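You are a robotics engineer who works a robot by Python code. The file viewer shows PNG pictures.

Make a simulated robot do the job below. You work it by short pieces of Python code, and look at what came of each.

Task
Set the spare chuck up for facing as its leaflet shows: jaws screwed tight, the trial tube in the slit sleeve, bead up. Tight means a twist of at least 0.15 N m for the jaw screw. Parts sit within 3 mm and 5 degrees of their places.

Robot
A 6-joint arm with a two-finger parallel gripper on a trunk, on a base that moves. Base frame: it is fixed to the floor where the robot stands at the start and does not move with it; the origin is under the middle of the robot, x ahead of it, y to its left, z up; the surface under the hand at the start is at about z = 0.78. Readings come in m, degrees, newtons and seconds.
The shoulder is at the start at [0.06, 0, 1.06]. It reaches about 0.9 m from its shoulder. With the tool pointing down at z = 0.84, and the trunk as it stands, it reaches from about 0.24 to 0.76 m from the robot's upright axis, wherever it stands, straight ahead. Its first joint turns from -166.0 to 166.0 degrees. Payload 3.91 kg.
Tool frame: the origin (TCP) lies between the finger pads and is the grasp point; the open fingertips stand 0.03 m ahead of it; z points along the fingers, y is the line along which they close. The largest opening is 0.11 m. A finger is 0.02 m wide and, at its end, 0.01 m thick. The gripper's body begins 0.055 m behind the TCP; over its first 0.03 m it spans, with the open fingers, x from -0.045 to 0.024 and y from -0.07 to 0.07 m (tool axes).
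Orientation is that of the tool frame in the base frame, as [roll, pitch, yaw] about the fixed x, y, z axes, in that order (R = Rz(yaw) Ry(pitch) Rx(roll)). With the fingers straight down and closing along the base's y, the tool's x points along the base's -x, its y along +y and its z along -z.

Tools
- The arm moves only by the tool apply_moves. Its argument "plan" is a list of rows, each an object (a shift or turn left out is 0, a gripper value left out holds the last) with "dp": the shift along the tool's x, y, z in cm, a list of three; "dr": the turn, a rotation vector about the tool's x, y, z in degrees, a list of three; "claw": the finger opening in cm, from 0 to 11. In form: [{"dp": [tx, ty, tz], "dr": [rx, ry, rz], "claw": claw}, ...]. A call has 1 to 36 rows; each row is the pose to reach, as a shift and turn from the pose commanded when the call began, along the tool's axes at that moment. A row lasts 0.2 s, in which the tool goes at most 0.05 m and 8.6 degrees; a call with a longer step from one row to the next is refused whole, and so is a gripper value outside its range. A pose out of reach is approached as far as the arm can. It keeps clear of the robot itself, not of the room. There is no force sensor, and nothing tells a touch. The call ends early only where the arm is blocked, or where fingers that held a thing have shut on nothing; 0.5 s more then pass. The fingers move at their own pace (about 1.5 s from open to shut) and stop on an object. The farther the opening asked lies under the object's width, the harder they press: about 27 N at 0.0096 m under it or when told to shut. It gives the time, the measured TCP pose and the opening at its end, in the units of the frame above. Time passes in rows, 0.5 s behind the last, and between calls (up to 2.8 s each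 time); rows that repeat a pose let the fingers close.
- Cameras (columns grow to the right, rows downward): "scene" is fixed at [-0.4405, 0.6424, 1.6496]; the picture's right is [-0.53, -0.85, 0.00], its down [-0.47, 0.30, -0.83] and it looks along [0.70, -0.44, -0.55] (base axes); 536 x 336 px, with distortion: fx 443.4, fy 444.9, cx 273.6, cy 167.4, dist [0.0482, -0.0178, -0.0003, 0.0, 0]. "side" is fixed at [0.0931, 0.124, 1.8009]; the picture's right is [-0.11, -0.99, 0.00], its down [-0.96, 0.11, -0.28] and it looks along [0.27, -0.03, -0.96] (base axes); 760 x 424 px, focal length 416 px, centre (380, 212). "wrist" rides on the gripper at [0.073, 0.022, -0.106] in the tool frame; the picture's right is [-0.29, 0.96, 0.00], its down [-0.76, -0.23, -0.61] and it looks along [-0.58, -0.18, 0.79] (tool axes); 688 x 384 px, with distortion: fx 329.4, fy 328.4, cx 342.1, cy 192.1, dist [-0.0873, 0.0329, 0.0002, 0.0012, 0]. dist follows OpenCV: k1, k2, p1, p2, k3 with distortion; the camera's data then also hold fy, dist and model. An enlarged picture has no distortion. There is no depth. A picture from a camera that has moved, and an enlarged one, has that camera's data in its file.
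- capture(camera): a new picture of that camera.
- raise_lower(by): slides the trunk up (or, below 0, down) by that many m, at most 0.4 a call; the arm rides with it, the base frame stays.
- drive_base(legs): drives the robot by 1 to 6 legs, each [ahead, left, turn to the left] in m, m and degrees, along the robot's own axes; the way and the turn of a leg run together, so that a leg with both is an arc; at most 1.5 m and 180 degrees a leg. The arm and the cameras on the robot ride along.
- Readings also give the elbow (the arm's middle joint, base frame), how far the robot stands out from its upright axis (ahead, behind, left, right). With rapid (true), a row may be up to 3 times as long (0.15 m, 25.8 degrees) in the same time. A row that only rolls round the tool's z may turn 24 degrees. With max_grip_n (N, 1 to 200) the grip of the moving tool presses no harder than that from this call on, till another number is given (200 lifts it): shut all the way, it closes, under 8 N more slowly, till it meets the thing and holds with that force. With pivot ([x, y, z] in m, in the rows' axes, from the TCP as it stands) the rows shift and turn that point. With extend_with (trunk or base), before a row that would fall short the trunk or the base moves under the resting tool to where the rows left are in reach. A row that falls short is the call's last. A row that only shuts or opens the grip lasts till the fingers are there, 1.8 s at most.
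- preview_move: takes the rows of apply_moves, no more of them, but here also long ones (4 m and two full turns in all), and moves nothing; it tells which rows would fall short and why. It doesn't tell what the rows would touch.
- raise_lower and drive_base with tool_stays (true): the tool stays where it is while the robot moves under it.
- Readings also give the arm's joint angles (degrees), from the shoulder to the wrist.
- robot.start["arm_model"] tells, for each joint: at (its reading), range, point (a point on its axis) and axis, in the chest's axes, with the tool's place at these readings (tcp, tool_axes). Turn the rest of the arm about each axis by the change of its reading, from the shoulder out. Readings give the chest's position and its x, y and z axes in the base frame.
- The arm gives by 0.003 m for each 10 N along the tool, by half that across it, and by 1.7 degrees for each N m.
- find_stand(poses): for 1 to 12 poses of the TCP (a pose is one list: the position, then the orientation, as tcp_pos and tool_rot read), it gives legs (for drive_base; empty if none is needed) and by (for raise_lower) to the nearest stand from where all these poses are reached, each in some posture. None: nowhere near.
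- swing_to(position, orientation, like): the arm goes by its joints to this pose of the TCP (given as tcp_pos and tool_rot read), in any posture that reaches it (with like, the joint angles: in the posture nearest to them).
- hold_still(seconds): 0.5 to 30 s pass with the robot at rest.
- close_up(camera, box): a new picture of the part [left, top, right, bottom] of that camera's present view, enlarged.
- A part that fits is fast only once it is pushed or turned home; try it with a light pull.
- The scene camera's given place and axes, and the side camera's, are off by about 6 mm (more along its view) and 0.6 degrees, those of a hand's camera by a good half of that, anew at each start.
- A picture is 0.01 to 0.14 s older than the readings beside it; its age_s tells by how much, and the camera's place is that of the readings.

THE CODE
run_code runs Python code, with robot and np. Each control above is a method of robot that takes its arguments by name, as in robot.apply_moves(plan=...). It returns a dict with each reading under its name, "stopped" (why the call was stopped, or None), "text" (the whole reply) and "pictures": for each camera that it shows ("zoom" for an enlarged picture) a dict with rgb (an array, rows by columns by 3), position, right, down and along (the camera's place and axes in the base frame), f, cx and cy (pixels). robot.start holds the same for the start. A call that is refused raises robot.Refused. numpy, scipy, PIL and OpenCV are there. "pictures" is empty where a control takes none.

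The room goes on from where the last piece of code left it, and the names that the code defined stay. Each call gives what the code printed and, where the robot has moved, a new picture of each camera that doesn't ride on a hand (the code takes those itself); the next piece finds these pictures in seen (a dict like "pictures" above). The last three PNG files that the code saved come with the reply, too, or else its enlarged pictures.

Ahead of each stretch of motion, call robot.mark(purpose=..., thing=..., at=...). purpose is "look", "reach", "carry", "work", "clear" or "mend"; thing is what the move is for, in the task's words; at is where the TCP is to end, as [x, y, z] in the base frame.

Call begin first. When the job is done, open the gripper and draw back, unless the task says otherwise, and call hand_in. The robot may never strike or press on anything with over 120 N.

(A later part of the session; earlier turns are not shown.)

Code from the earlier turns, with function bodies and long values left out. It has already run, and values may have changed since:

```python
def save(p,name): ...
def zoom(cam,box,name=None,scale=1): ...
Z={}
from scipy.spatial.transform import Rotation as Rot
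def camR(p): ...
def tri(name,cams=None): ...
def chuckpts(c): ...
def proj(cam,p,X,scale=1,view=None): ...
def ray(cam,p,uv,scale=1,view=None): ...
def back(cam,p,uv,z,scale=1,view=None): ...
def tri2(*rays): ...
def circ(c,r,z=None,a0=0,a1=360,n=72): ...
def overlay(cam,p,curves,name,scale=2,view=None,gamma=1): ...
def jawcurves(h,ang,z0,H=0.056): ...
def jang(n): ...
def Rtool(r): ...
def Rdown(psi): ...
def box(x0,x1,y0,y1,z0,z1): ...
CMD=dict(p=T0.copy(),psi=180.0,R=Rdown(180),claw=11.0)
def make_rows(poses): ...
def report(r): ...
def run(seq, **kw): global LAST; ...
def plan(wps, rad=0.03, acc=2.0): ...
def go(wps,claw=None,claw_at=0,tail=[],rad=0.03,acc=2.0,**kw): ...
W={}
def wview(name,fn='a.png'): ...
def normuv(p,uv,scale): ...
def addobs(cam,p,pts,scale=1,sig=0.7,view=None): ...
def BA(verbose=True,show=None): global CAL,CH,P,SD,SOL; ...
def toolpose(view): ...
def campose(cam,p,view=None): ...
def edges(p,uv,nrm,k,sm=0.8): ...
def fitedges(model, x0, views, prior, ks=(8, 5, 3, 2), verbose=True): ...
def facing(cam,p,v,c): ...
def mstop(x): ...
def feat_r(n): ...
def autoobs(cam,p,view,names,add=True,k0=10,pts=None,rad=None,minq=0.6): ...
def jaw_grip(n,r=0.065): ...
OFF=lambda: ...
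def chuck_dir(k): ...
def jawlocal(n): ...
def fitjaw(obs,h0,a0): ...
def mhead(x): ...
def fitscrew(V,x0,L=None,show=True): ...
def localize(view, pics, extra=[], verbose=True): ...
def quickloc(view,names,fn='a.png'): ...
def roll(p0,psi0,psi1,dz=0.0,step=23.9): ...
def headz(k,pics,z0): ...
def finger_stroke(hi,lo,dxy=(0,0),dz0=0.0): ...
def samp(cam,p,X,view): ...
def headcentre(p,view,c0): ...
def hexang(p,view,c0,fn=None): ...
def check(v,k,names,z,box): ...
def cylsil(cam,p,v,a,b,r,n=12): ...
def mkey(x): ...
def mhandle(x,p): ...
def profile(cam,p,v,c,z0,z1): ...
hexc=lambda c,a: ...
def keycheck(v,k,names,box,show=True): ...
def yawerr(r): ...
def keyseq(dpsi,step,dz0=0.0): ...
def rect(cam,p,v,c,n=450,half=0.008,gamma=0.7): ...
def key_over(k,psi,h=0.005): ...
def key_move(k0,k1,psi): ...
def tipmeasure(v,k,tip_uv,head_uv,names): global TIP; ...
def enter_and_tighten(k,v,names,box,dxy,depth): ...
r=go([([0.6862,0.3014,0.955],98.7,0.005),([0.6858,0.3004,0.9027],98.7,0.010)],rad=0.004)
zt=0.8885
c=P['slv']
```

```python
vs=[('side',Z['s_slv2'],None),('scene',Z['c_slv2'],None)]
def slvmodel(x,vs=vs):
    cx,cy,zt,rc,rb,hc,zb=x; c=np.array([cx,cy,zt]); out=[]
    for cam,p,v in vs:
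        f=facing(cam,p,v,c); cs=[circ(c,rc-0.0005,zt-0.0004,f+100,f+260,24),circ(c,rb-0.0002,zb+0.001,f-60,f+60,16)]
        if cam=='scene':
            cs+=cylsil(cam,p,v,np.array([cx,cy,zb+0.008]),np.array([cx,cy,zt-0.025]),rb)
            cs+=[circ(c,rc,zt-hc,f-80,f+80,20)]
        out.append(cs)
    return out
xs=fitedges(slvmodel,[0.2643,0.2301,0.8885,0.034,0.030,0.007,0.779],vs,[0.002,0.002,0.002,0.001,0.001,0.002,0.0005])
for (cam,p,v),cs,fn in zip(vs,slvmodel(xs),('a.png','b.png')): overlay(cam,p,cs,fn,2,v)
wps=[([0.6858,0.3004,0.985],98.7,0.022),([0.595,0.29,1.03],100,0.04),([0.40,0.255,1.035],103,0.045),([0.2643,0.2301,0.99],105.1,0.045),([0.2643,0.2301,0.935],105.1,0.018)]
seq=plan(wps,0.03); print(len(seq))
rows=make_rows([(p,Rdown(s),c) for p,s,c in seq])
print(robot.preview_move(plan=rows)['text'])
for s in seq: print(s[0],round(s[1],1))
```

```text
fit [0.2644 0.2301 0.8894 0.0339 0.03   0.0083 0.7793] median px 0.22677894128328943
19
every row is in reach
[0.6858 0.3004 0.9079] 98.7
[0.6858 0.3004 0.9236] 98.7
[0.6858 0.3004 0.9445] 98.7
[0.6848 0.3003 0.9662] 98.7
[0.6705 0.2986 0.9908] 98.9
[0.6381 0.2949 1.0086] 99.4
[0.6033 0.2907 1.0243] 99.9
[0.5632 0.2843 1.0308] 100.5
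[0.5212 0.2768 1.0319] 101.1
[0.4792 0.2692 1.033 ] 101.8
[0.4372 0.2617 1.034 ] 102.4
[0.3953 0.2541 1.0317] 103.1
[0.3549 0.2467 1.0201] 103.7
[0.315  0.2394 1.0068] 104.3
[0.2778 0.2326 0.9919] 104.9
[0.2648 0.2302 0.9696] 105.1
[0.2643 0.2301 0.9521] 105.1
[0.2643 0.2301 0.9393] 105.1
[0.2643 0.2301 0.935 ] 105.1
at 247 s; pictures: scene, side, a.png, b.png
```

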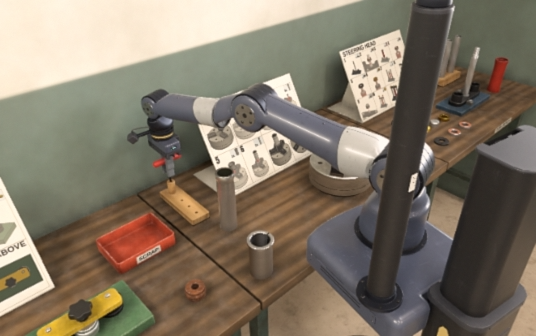

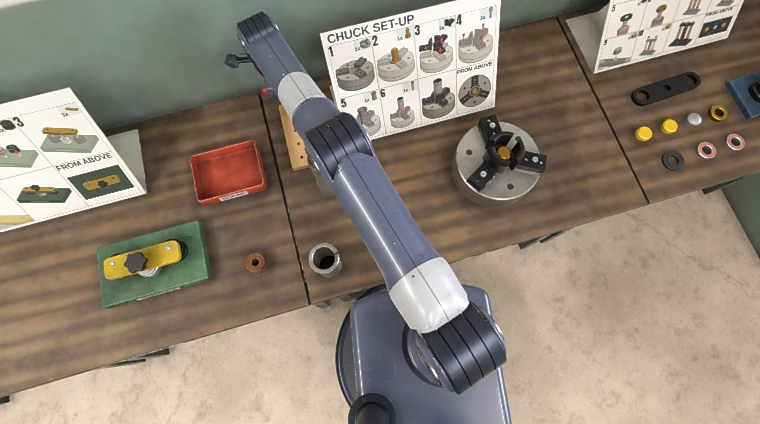

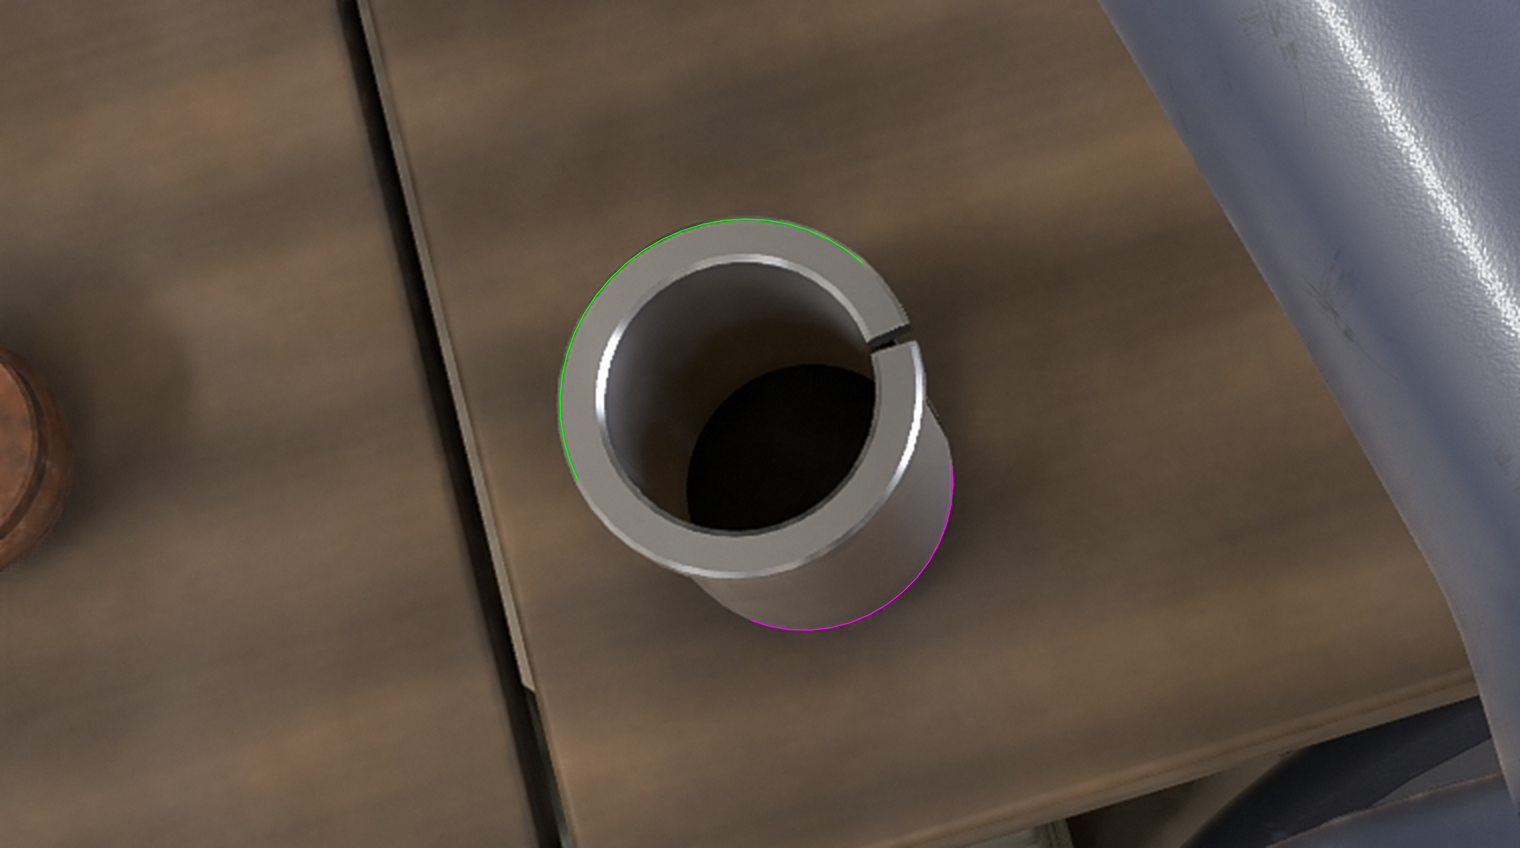

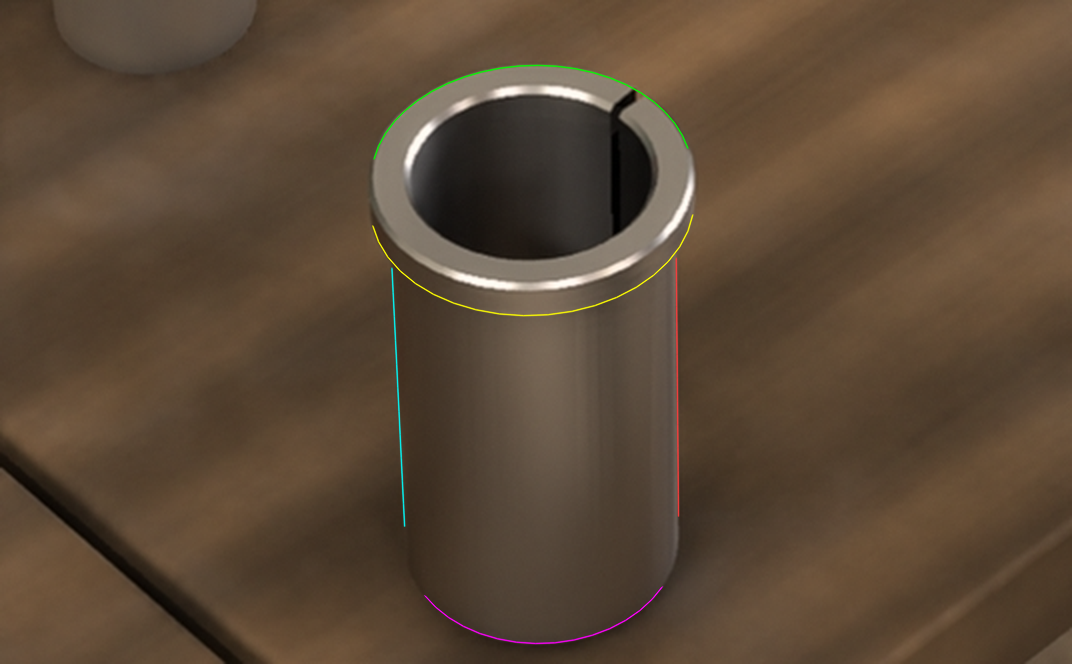

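```python
P['slv']=np.array([0.2644,0.2301,0.8893])
robot.mark(purpose='clear',thing='T key',at=[0.6858,0.3004,0.9027])
run([[CMD['p'],CMD['psi'],3.4]])
robot.mark(purpose='reach',thing='slit sleeve',at=[0.2646,0.2299,0.9125])
wps=[([0.6858,0.3004,0.99],98.7,0.022),([0.595,0.29,1.03],100,0.04),([0.40,0.255,1.035],103,0.044),([0.2646,0.2299,0.99],105.1,0.044),([0.2646,0.2299,0.932],105.1,0.015)]
r=go(wps,claw=8.6,claw_at=6,rad=0.028)
wview('w50',None)
Z['w50a']=zoom('wrist',[60,0,620,300],'a.png',2)
Z['c50']=zoom('scene',[216,215,305,271],'b.png',2)
Z['c50c']=zoom('scene',[295,110,390,185],'c.png',2)
```

```text
t 247.3 cmd [0.6858 0.3004 0.9027] 98.7 | read-cmd mm [-1.5  1.3  1.7] deg [ 0.13 -0.18 -0.2 ] gap 0.0342 J [-25.7, 86.3, 0.0, 10.8, 0.1, 82.6, 107.2] chest z 1.1297 stopped None
t 252.4 cmd [0.2646 0.2299 0.932 ] 105.1 | read-cmd mm [-0.8  0.5  0.4] deg [ 0.14  0.24 -0.2 ] gap 0.0865 J [-48.2, 33.4, 0.0, 118.7, 0.6, 27.8, 122.7] chest z 1.128 stopped None
cam in tool [ 0.0729  0.0209 -0.105 ] [-0.2897  0.9571 -0.0003 -0.7608 -0.2305 -0.6067 -0.5807 -0.1755  0.795 ]
at 252 s; pictures: scene, side, a.png, b.png, c.png
```

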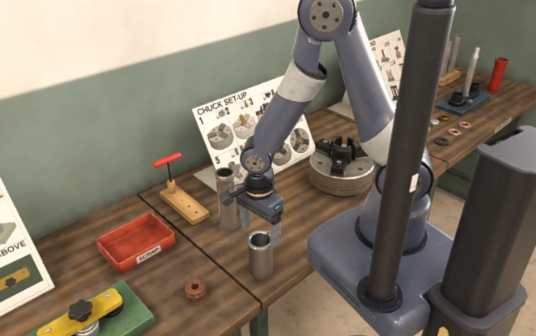

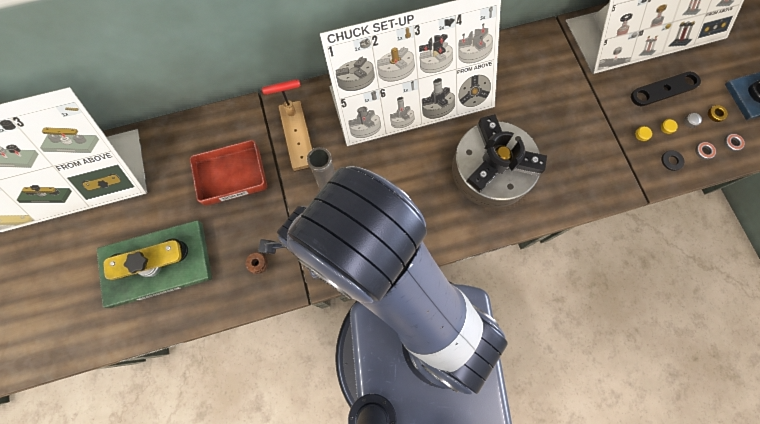

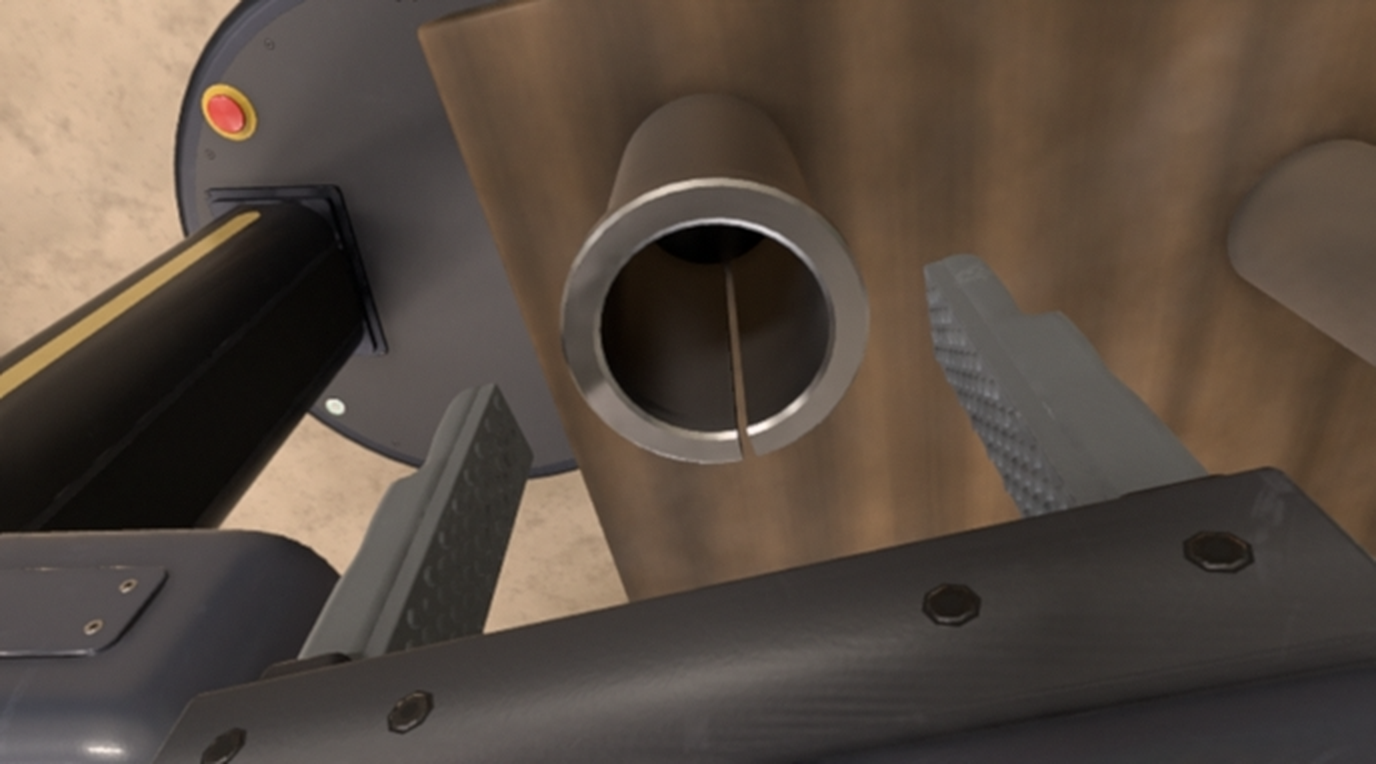

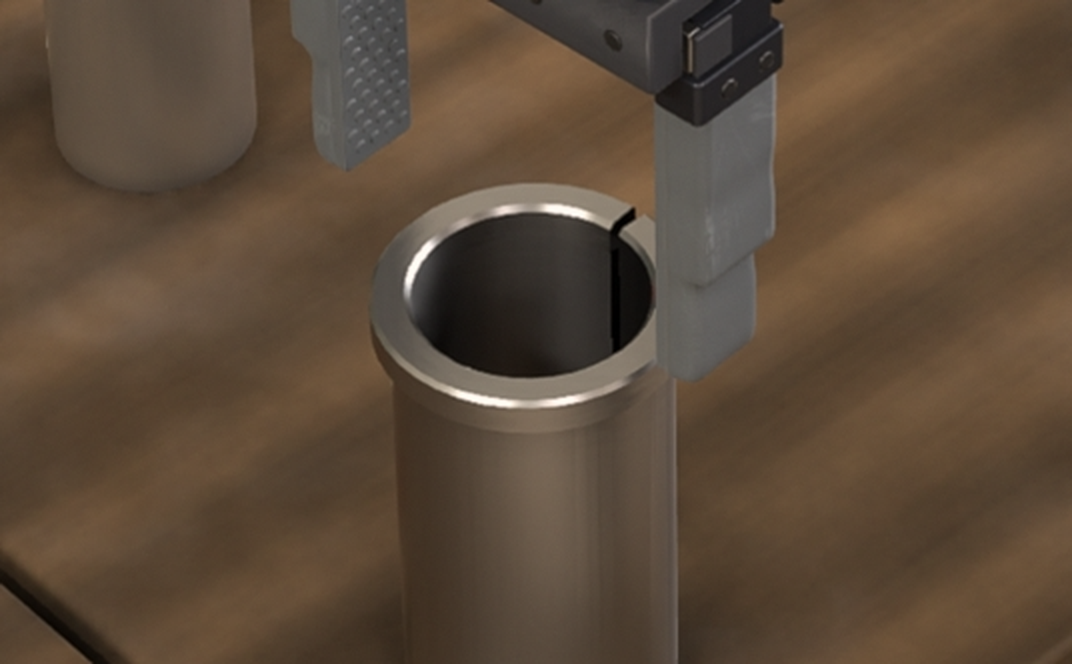

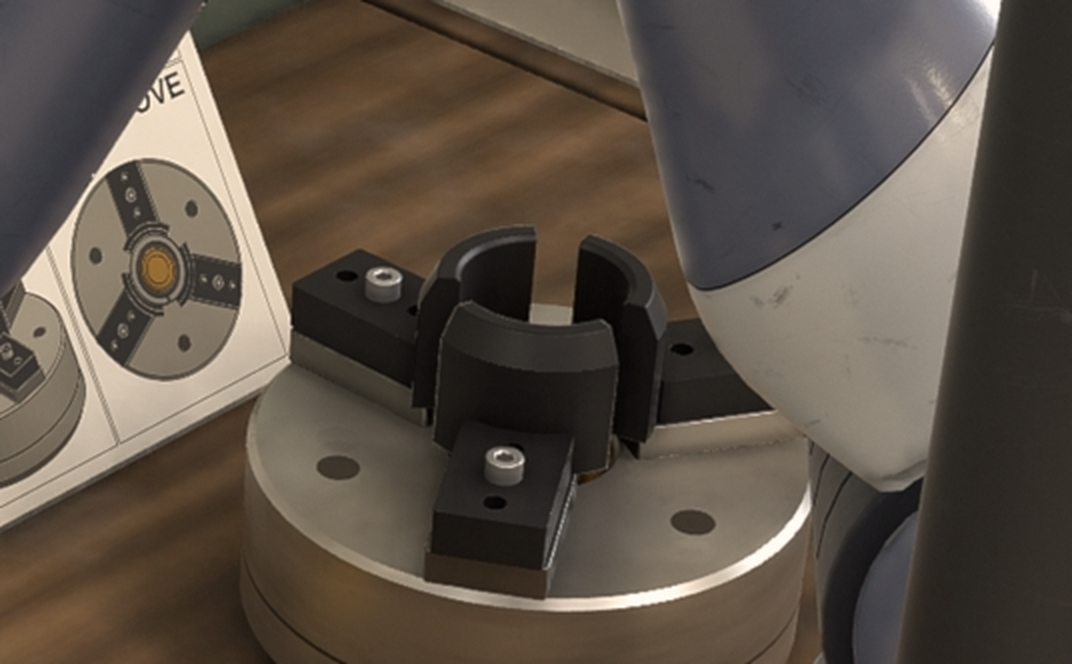

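```python
Z['s50c']=zoom('side',[464,128,544,178],None)
Z['c50d']=zoom('scene',[318,130,368,162],None)
cc=np.array([CH[0],CH[1],0.926])
def jawc(zt=0.926):
    cs=[]
    for a in (10.2,130.2,250.2):
        cs+= [circ(cc,0.034,zt,a-45,a+45,20),circ(cc,0.039,zt,a-45,a+45,20)]
    return cs
overlay('side',Z['s50c'],jawc(),'a.png',2,None,0.6)
overlay('scene',Z['c50d'],jawc(),'b.png',2,None,0.6)
t,R=localize('w50',[])
g=W['w50']['gap']/2
tips=[np.array([t+R@np.array([x,s*g,0.03]) for x in(-0.01,0.01)]) for s in(-1,1)]
overlay('wrist',Z['w50a'],[circ(P['slv'],0.034,0.8883),circ(P['slv'],0.0255,0.8883),circ(P['slv'],0.030,0.7803)]+tips,'c.png',2,'w50')
```

```text
w50 true-cmd mm [-1.29  0.35 -0.1 ] [ 0.16  0.23 -0.18] maxres None
at 252 s; pictures: a.png, b.png, c.png
```

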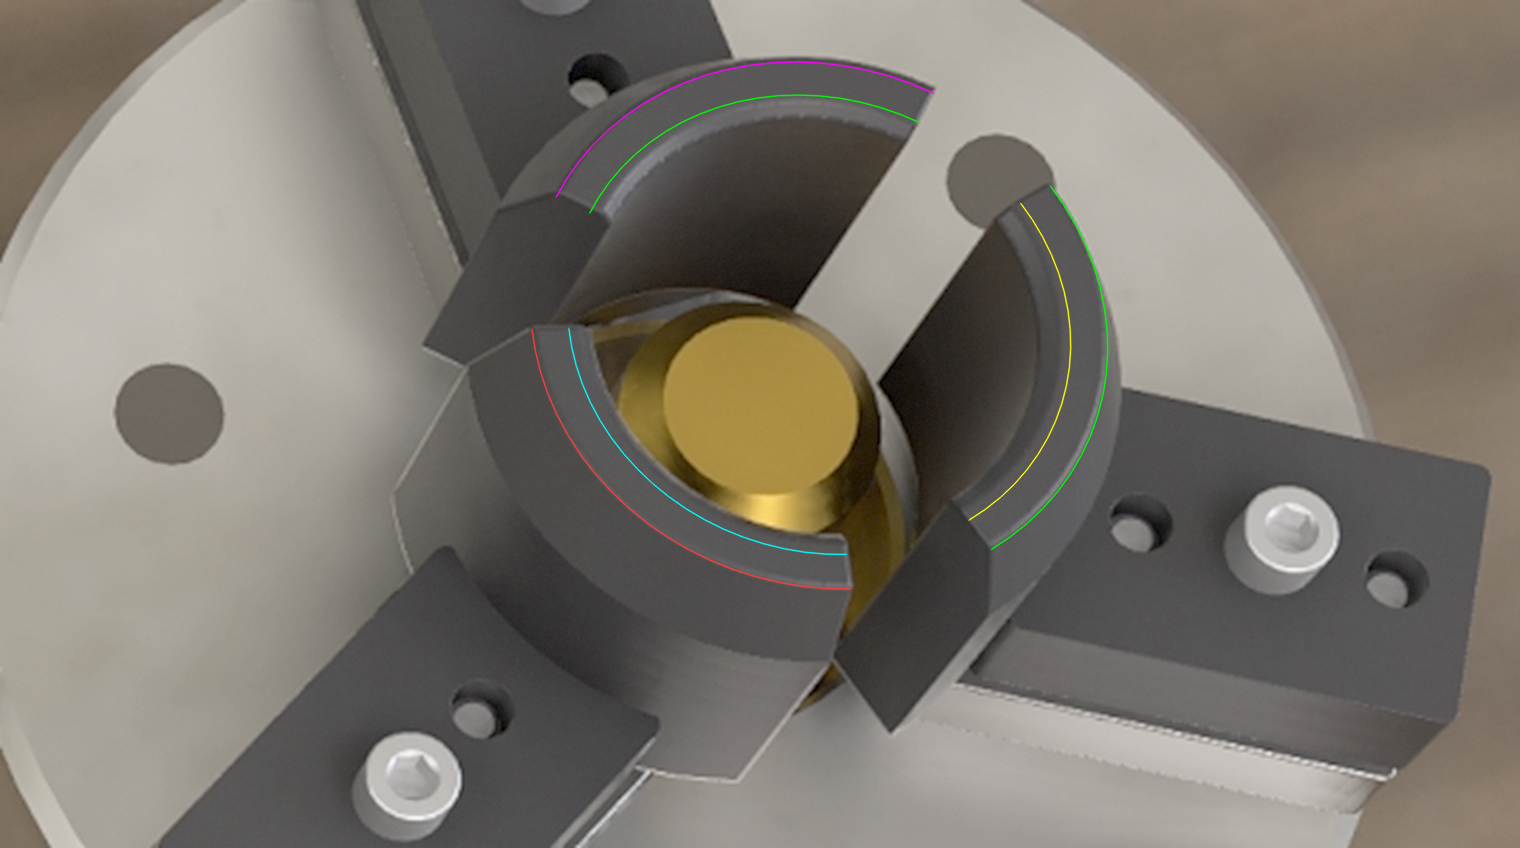

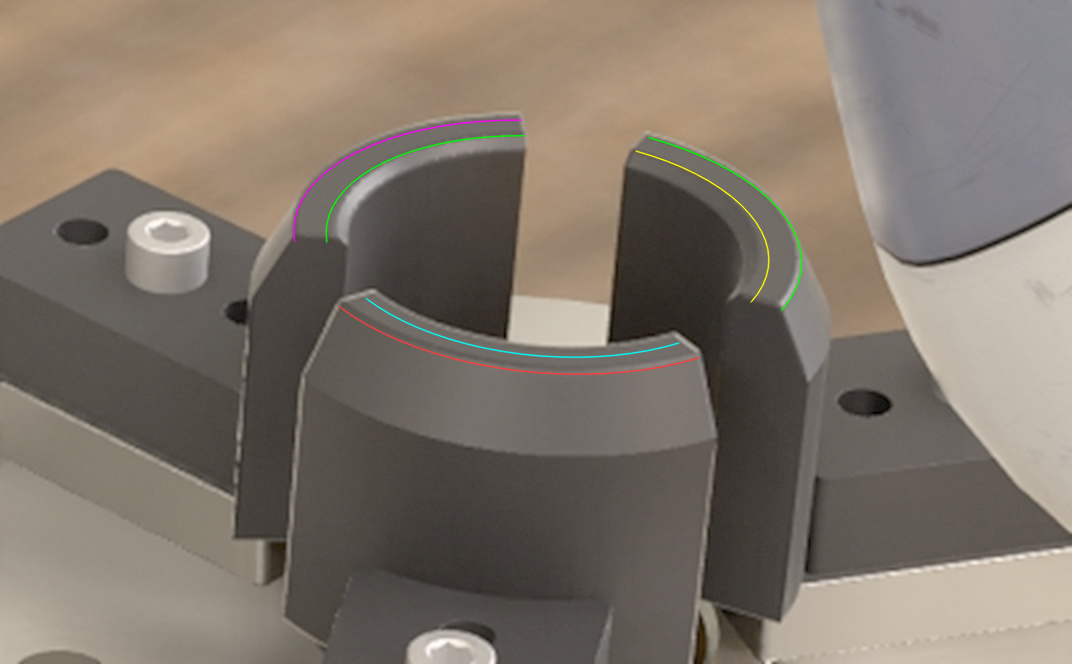

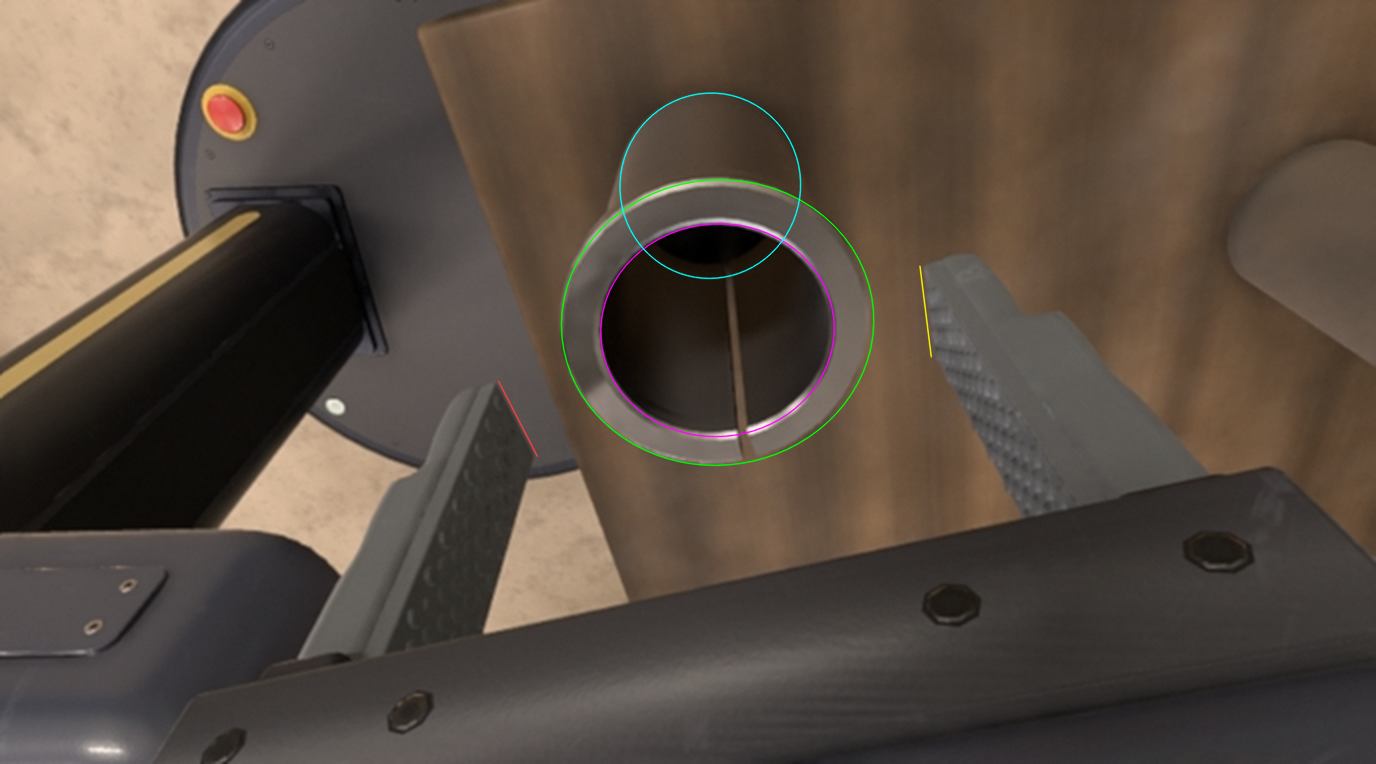

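```python
print(inspect.getsource(campose))
p=Z['w50a']
def m1(x):
    c=np.array(x[:3]); f=facing('wrist',p,'w50',c)
    return [[circ(c,0.0338,c[2]-0.0007,f+50,f+150,20),circ(c,0.0338,c[2]-0.0007,f+205,f+310,20),circ(c,0.0298,c[2]-0.109,f-60,f+60,20)]+cylsil('wrist',p,'w50',c-[0,0,0.1],c-[0,0,0.05],0.030)]]
x=fitedges(m1,P['slv'],[('wrist',p,'w50')],[0.002,0.002,0.002])
print('seen - known',(x-P['slv'])*1000,'in tool',R.T@(x-t))
overlay('wrist',p,m1(x)[0],'a.png',2,'w50')
overlay('scene',Z['c50'],tips,'b.png',2)
for uv in [(737,432),(746,431),(742,459),(754,456)]:
    q=back('wrist',p,uv,x[2]-0.0005,2,'w50')-x; print(np.degrees(np.arctan2(q[1],q[0])),np.linalg.norm(q[:2]))
```

```text
Traceback (most recent call last):
  File "code85", line 5
    return [[circ(c,0.0338,c[2]-0.0007,f+50,f+150,20),circ(c,0.0338,c[2]-0.0007,f+205,f+310,20),circ(c,0.0298,c[2]-0.109,f-60,f+60,20)]+cylsil('wrist',p,'w50',c-[0,0,0.1],c-[0,0,0.05],0.030)]]
                                                                                                                                                                                               ^
SyntaxError: unmatched ']'
at 252 s; pictures: none, as the robot has not moved
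```

```python
p=Z['w50a']
def m1(x):
    c=np.array(x[:3]); f=facing('wrist',p,'w50',c)
    return [[circ(c,0.0338,c[2]-0.0007,f+50,f+150,20),circ(c,0.0338,c[2]-0.0007,f+205,f+310,20),circ(c,0.0298,c[2]-0.109,f-60,f+60,20)]+cylsil('wrist',p,'w50',c-[0,0,0.1],c-[0,0,0.05],0.030)]
x=fitedges(m1,P['slv'],[('wrist',p,'w50')],[0.002,0.002,0.002])
print('seen - known',(x-P['slv'])*1000,'in tool',R.T@(x-t))
overlay('wrist',p,m1(x)[0],'a.png',2,'w50')
overlay('scene',Z['c50'],tips,'b.png',2)
for uv in [(737,432),(746,431),(742,459),(754,456)]:
    q=back('wrist',p,uv,x[2]-0.0005,2,'w50')-x; print(np.degrees(np.arctan2(q[1],q[0])),np.linalg.norm(q[:2]))
```

```text
fit [0.2635 0.2299 0.8879] median px 0.1774913659285627
seen - known [-0.8926 -0.1647 -1.3991] in tool [-0.0005  0.0002  0.044 ]
-77.58661796598386 0.025477394202653807
-72.80257676482962 0.025808308333537797
-78.40945221173725 0.03355569657129636
-73.19872219943471 0.03347735055384367
at 252 s; pictures: a.png, b.png
```

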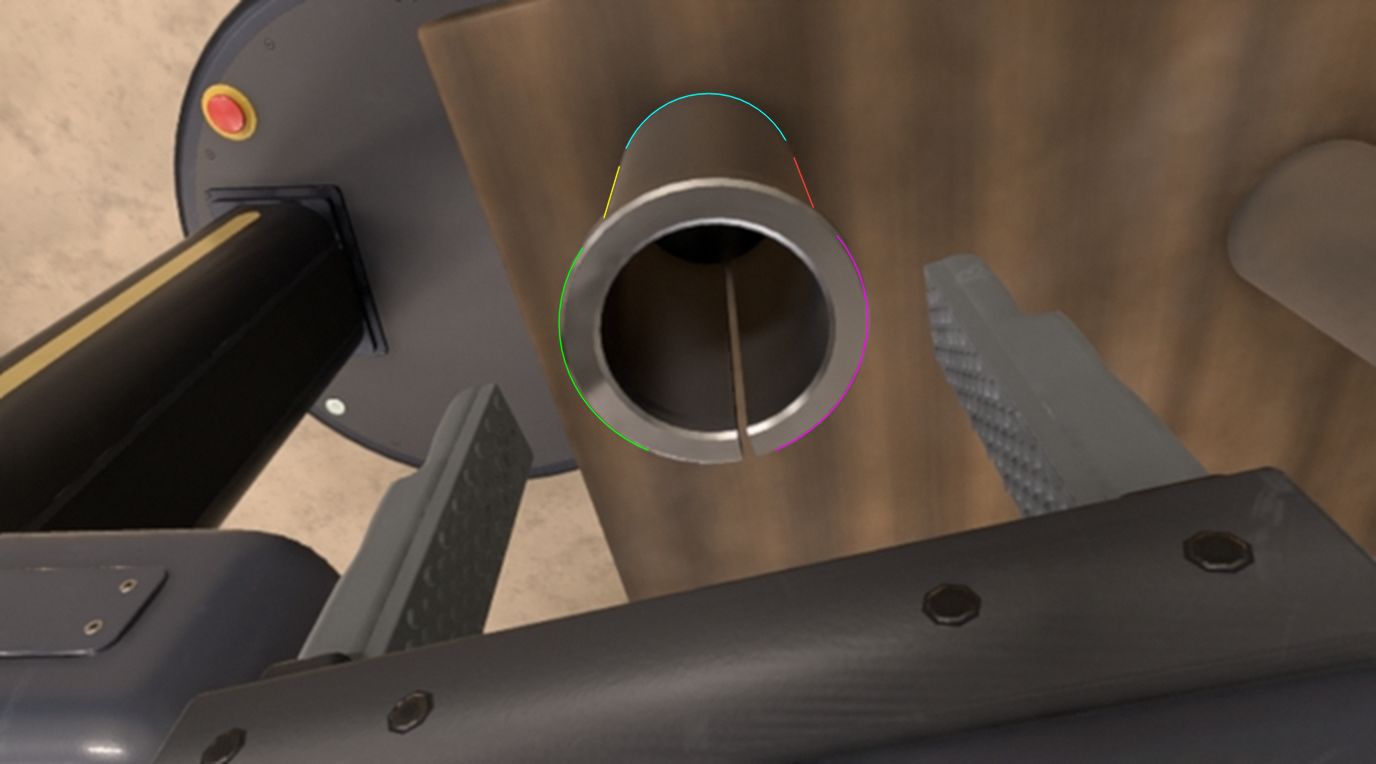

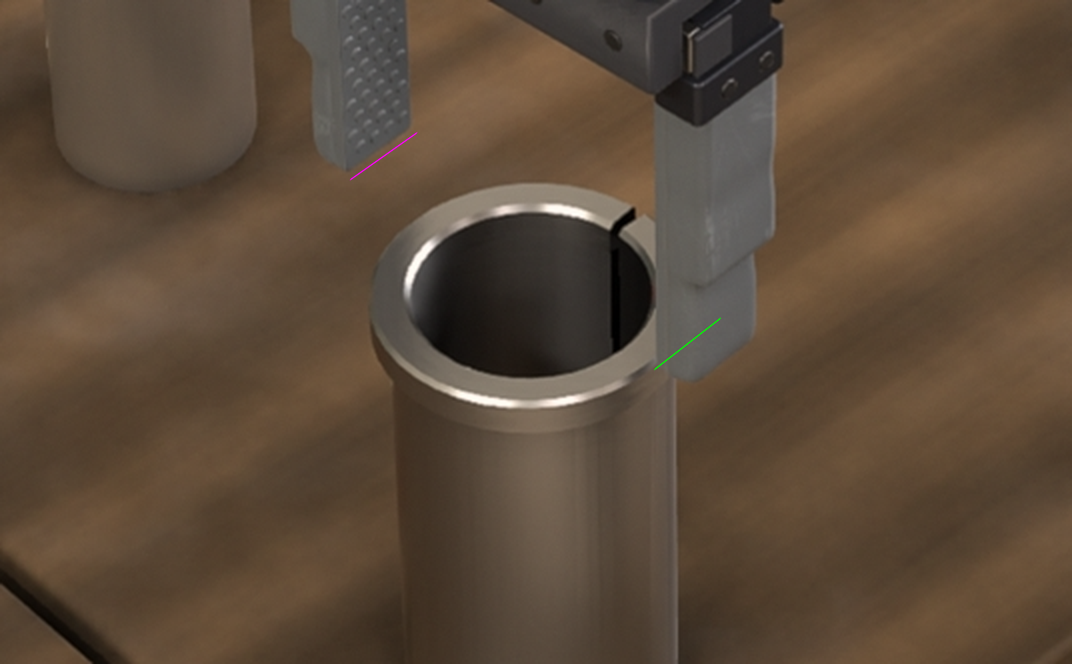

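```python
r=go([([0.2647,0.2296,0.9110],105.1,0.009)],claw=7.8)
r=run([[CMD['p'],CMD['psi'],0.0]])
wview('w51',None);t,R=localize('w51',[])
p=Z['w51a']=zoom('wrist',[60,0,620,300],None)
def mtool(x,p=None):
    # collar ring in the tool frame, tilt about tool x/y
    c=np.array(x[:3]); Rt=Rot.from_rotvec([x[3],x[4],0]).as_matrix()
    ring=lambda r,z,a0,a1: circ([0,0,0],r,z,a0,a1,20)@Rt.T+c
    f=17
    return [[ring(0.0338,0.0007,f+50,f+150),ring(0.0338,0.0007,f+180,f+310),ring(0.0298,0.109,f-60,f+60)]+cylsil('wrist',p,'tool',c+Rt@[0,0,0.1],c+Rt@[0,0,0.06],0.030)]
x=fitedges(lambda x:mtool(x,p),[0,0,0.023,0,0],[('wrist',p,'tool')],[0.002,0.002,0.002,0.02,0.02]);print(x[:3]*1000,np.degrees(x[3:]))
overlay('wrist',p,mtool(x,p)[0],'a.png',2,'tool')
Z['c51']=zoom('scene',[216,215,305,271],'b.png',2)
```

```text
t 253.8 cmd [0.2647 0.2296 0.911 ] 105.1 | read-cmd mm [0.4 0.2 0.3] deg [ 0.14  0.24 -0.2 ] gap 0.0787 J [-48.2, 37.7, 0.0, 118.6, 0.6, 23.6, 122.7] chest z 1.128 stopped None
t 254.9 cmd [0.2647 0.2296 0.911 ] 105.1 | read-cmd mm [-0.4  0.8  0.1] deg [ 0.04  0.22 -0.2 ] gap 0.0678 J [-48.2, 37.6, 0.0, 118.6, 0.5, 23.8, 122.7] chest z 1.128 stopped None
cam in tool [ 0.0714  0.0215 -0.1055] [-0.288   0.9576 -0.0013 -0.7614 -0.2298 -0.6061 -0.5807 -0.1736  0.7954]
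w51 true-cmd mm [-0.37 -0.01 -0.21] [ 0.1   0.18 -0.14] maxres None
fit [ 0.0004  0.0002  0.0213 -0.0028 -0.0077] median px 0.05668925267638248
[ 0.4055  0.2098 21.297 ] [-0.1577 -0.4428]
at 255 s; pictures: scene, side, a.png, b.png
```

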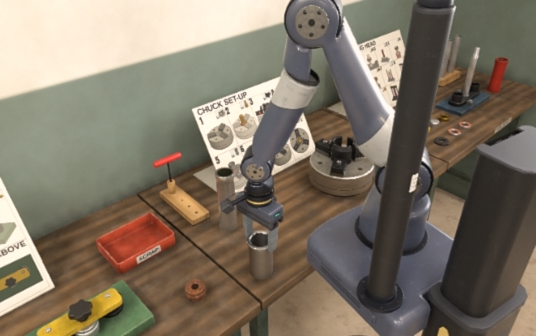

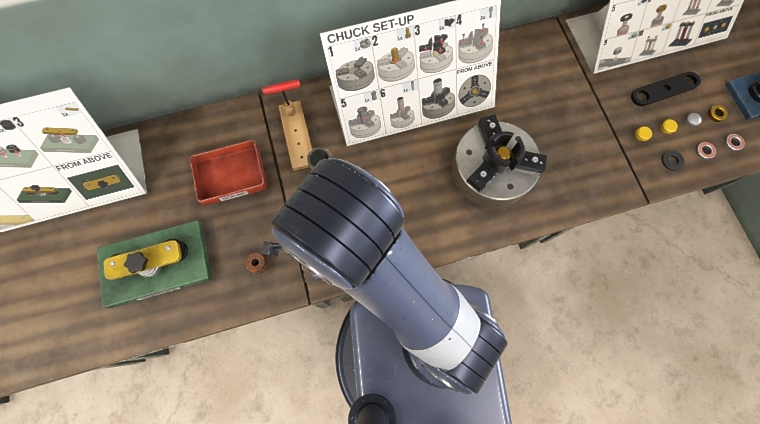

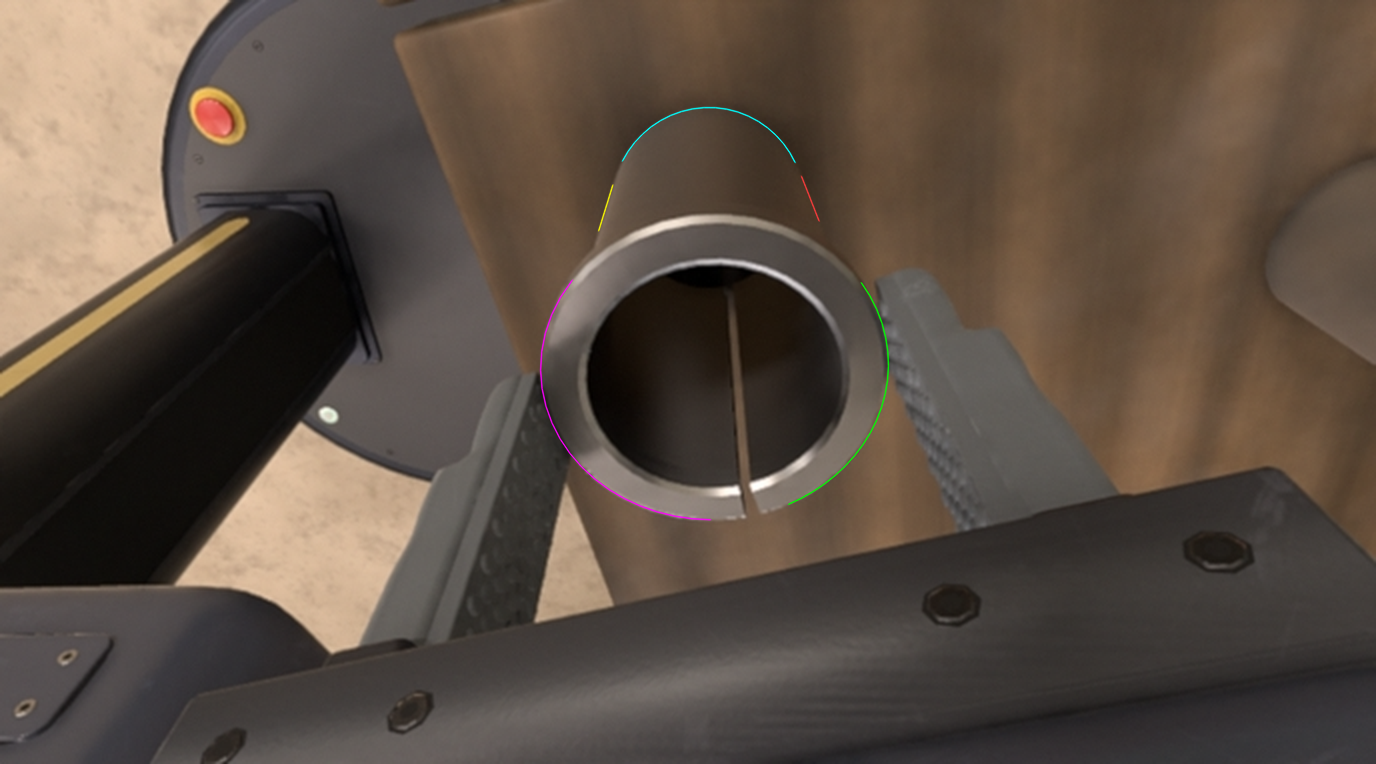

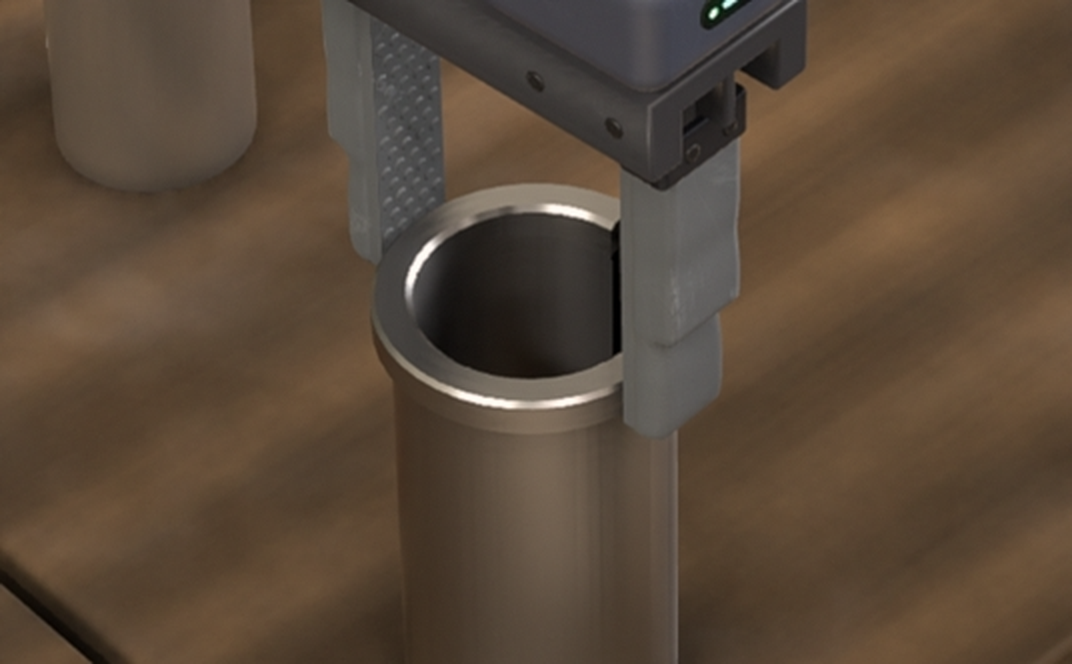

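```python
robot.mark(purpose='carry',thing='slit sleeve',at=[0.4692,-0.2130,0.957])
wps=[([0.2647,0.2296,0.975],105.1,0.016),([0.37,0.04,1.08],58,0.032),([0.4693,-0.2131,1.092],10.4,0.030),([0.4693,-0.2131,1.067],10.4,0.010)]
seq=plan(wps,0.035,2.5); print(len(seq))
rows=make_rows([(p,Rdown(s),c) for p,s,c in seq])
pv=robot.preview_move(plan=rows)['text'];print(pv)
if 'every row' in pv:
    r=go(wps,rad=0.035,acc=2.5)
    t,R=quickloc('w52',['AB','AC','BC','KAo','KAi','KBo','KBi','KCo','KCi'],None)
    p=Z['w52a']
    x=fitedges(lambda x:mtool(x,p),[0.0004,0.0002,0.0215,0,0],[('wrist',p,'tool')],[0.002,0.002,0.002,0.02,0.02]);print(x[:3]*1000,np.degrees(x[3:]))
    overlay('wrist',p,mtool(x,p)[0],'a.png',2,'tool')
    Z['c52']=zoom('scene',[295,100,390,175],'b.png',2)
    Z['s52']=zoom('side',[450,102,570,192],'c.png',2)
```

```text
25
every row is in reach
t 261.0 cmd [ 0.4693 -0.2131  1.067 ] 10.4 | read-cmd mm [-1.3  0.  -0.1] deg [ 0.05 -0.29  0.2 ] gap 0.0678 J [27.6, 32.9, 0.0, 84.0, 0.2, 62.9, 141.7] chest z 1.1294 stopped None
cam in tool [ 0.0737  0.0218 -0.1058] [-0.2917  0.9565 -0.0001 -0.7591 -0.2316 -0.6084 -0.5819 -0.1773  0.7937]
AB [0.2  0.59 0.99] 1.0 | BC [-2.69  1.08  1.01] 0.35 | 
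KBo [-6.73  4.94  0.93] 0.71 | KBi [-6.5  -6.29  0.96] 0.65 | KCo [0.03 0.52 1.  ] 0.85 | KCi [-0.39  0.88  0.97] 0.81 | 
w52 true-cmd mm [-0.74 -0.08 -0.82] [ 0.02 -0.3   0.16] maxres 12.6
fit [-0.0002 -0.0004  0.0221 -0.0121  0.0124] median px 0.16213854261836524
[-0.2486 -0.3948 22.1115] [-0.6931  0.711 ]
at 261 s; pictures: scene, side, a.png, b.png, c.png
```

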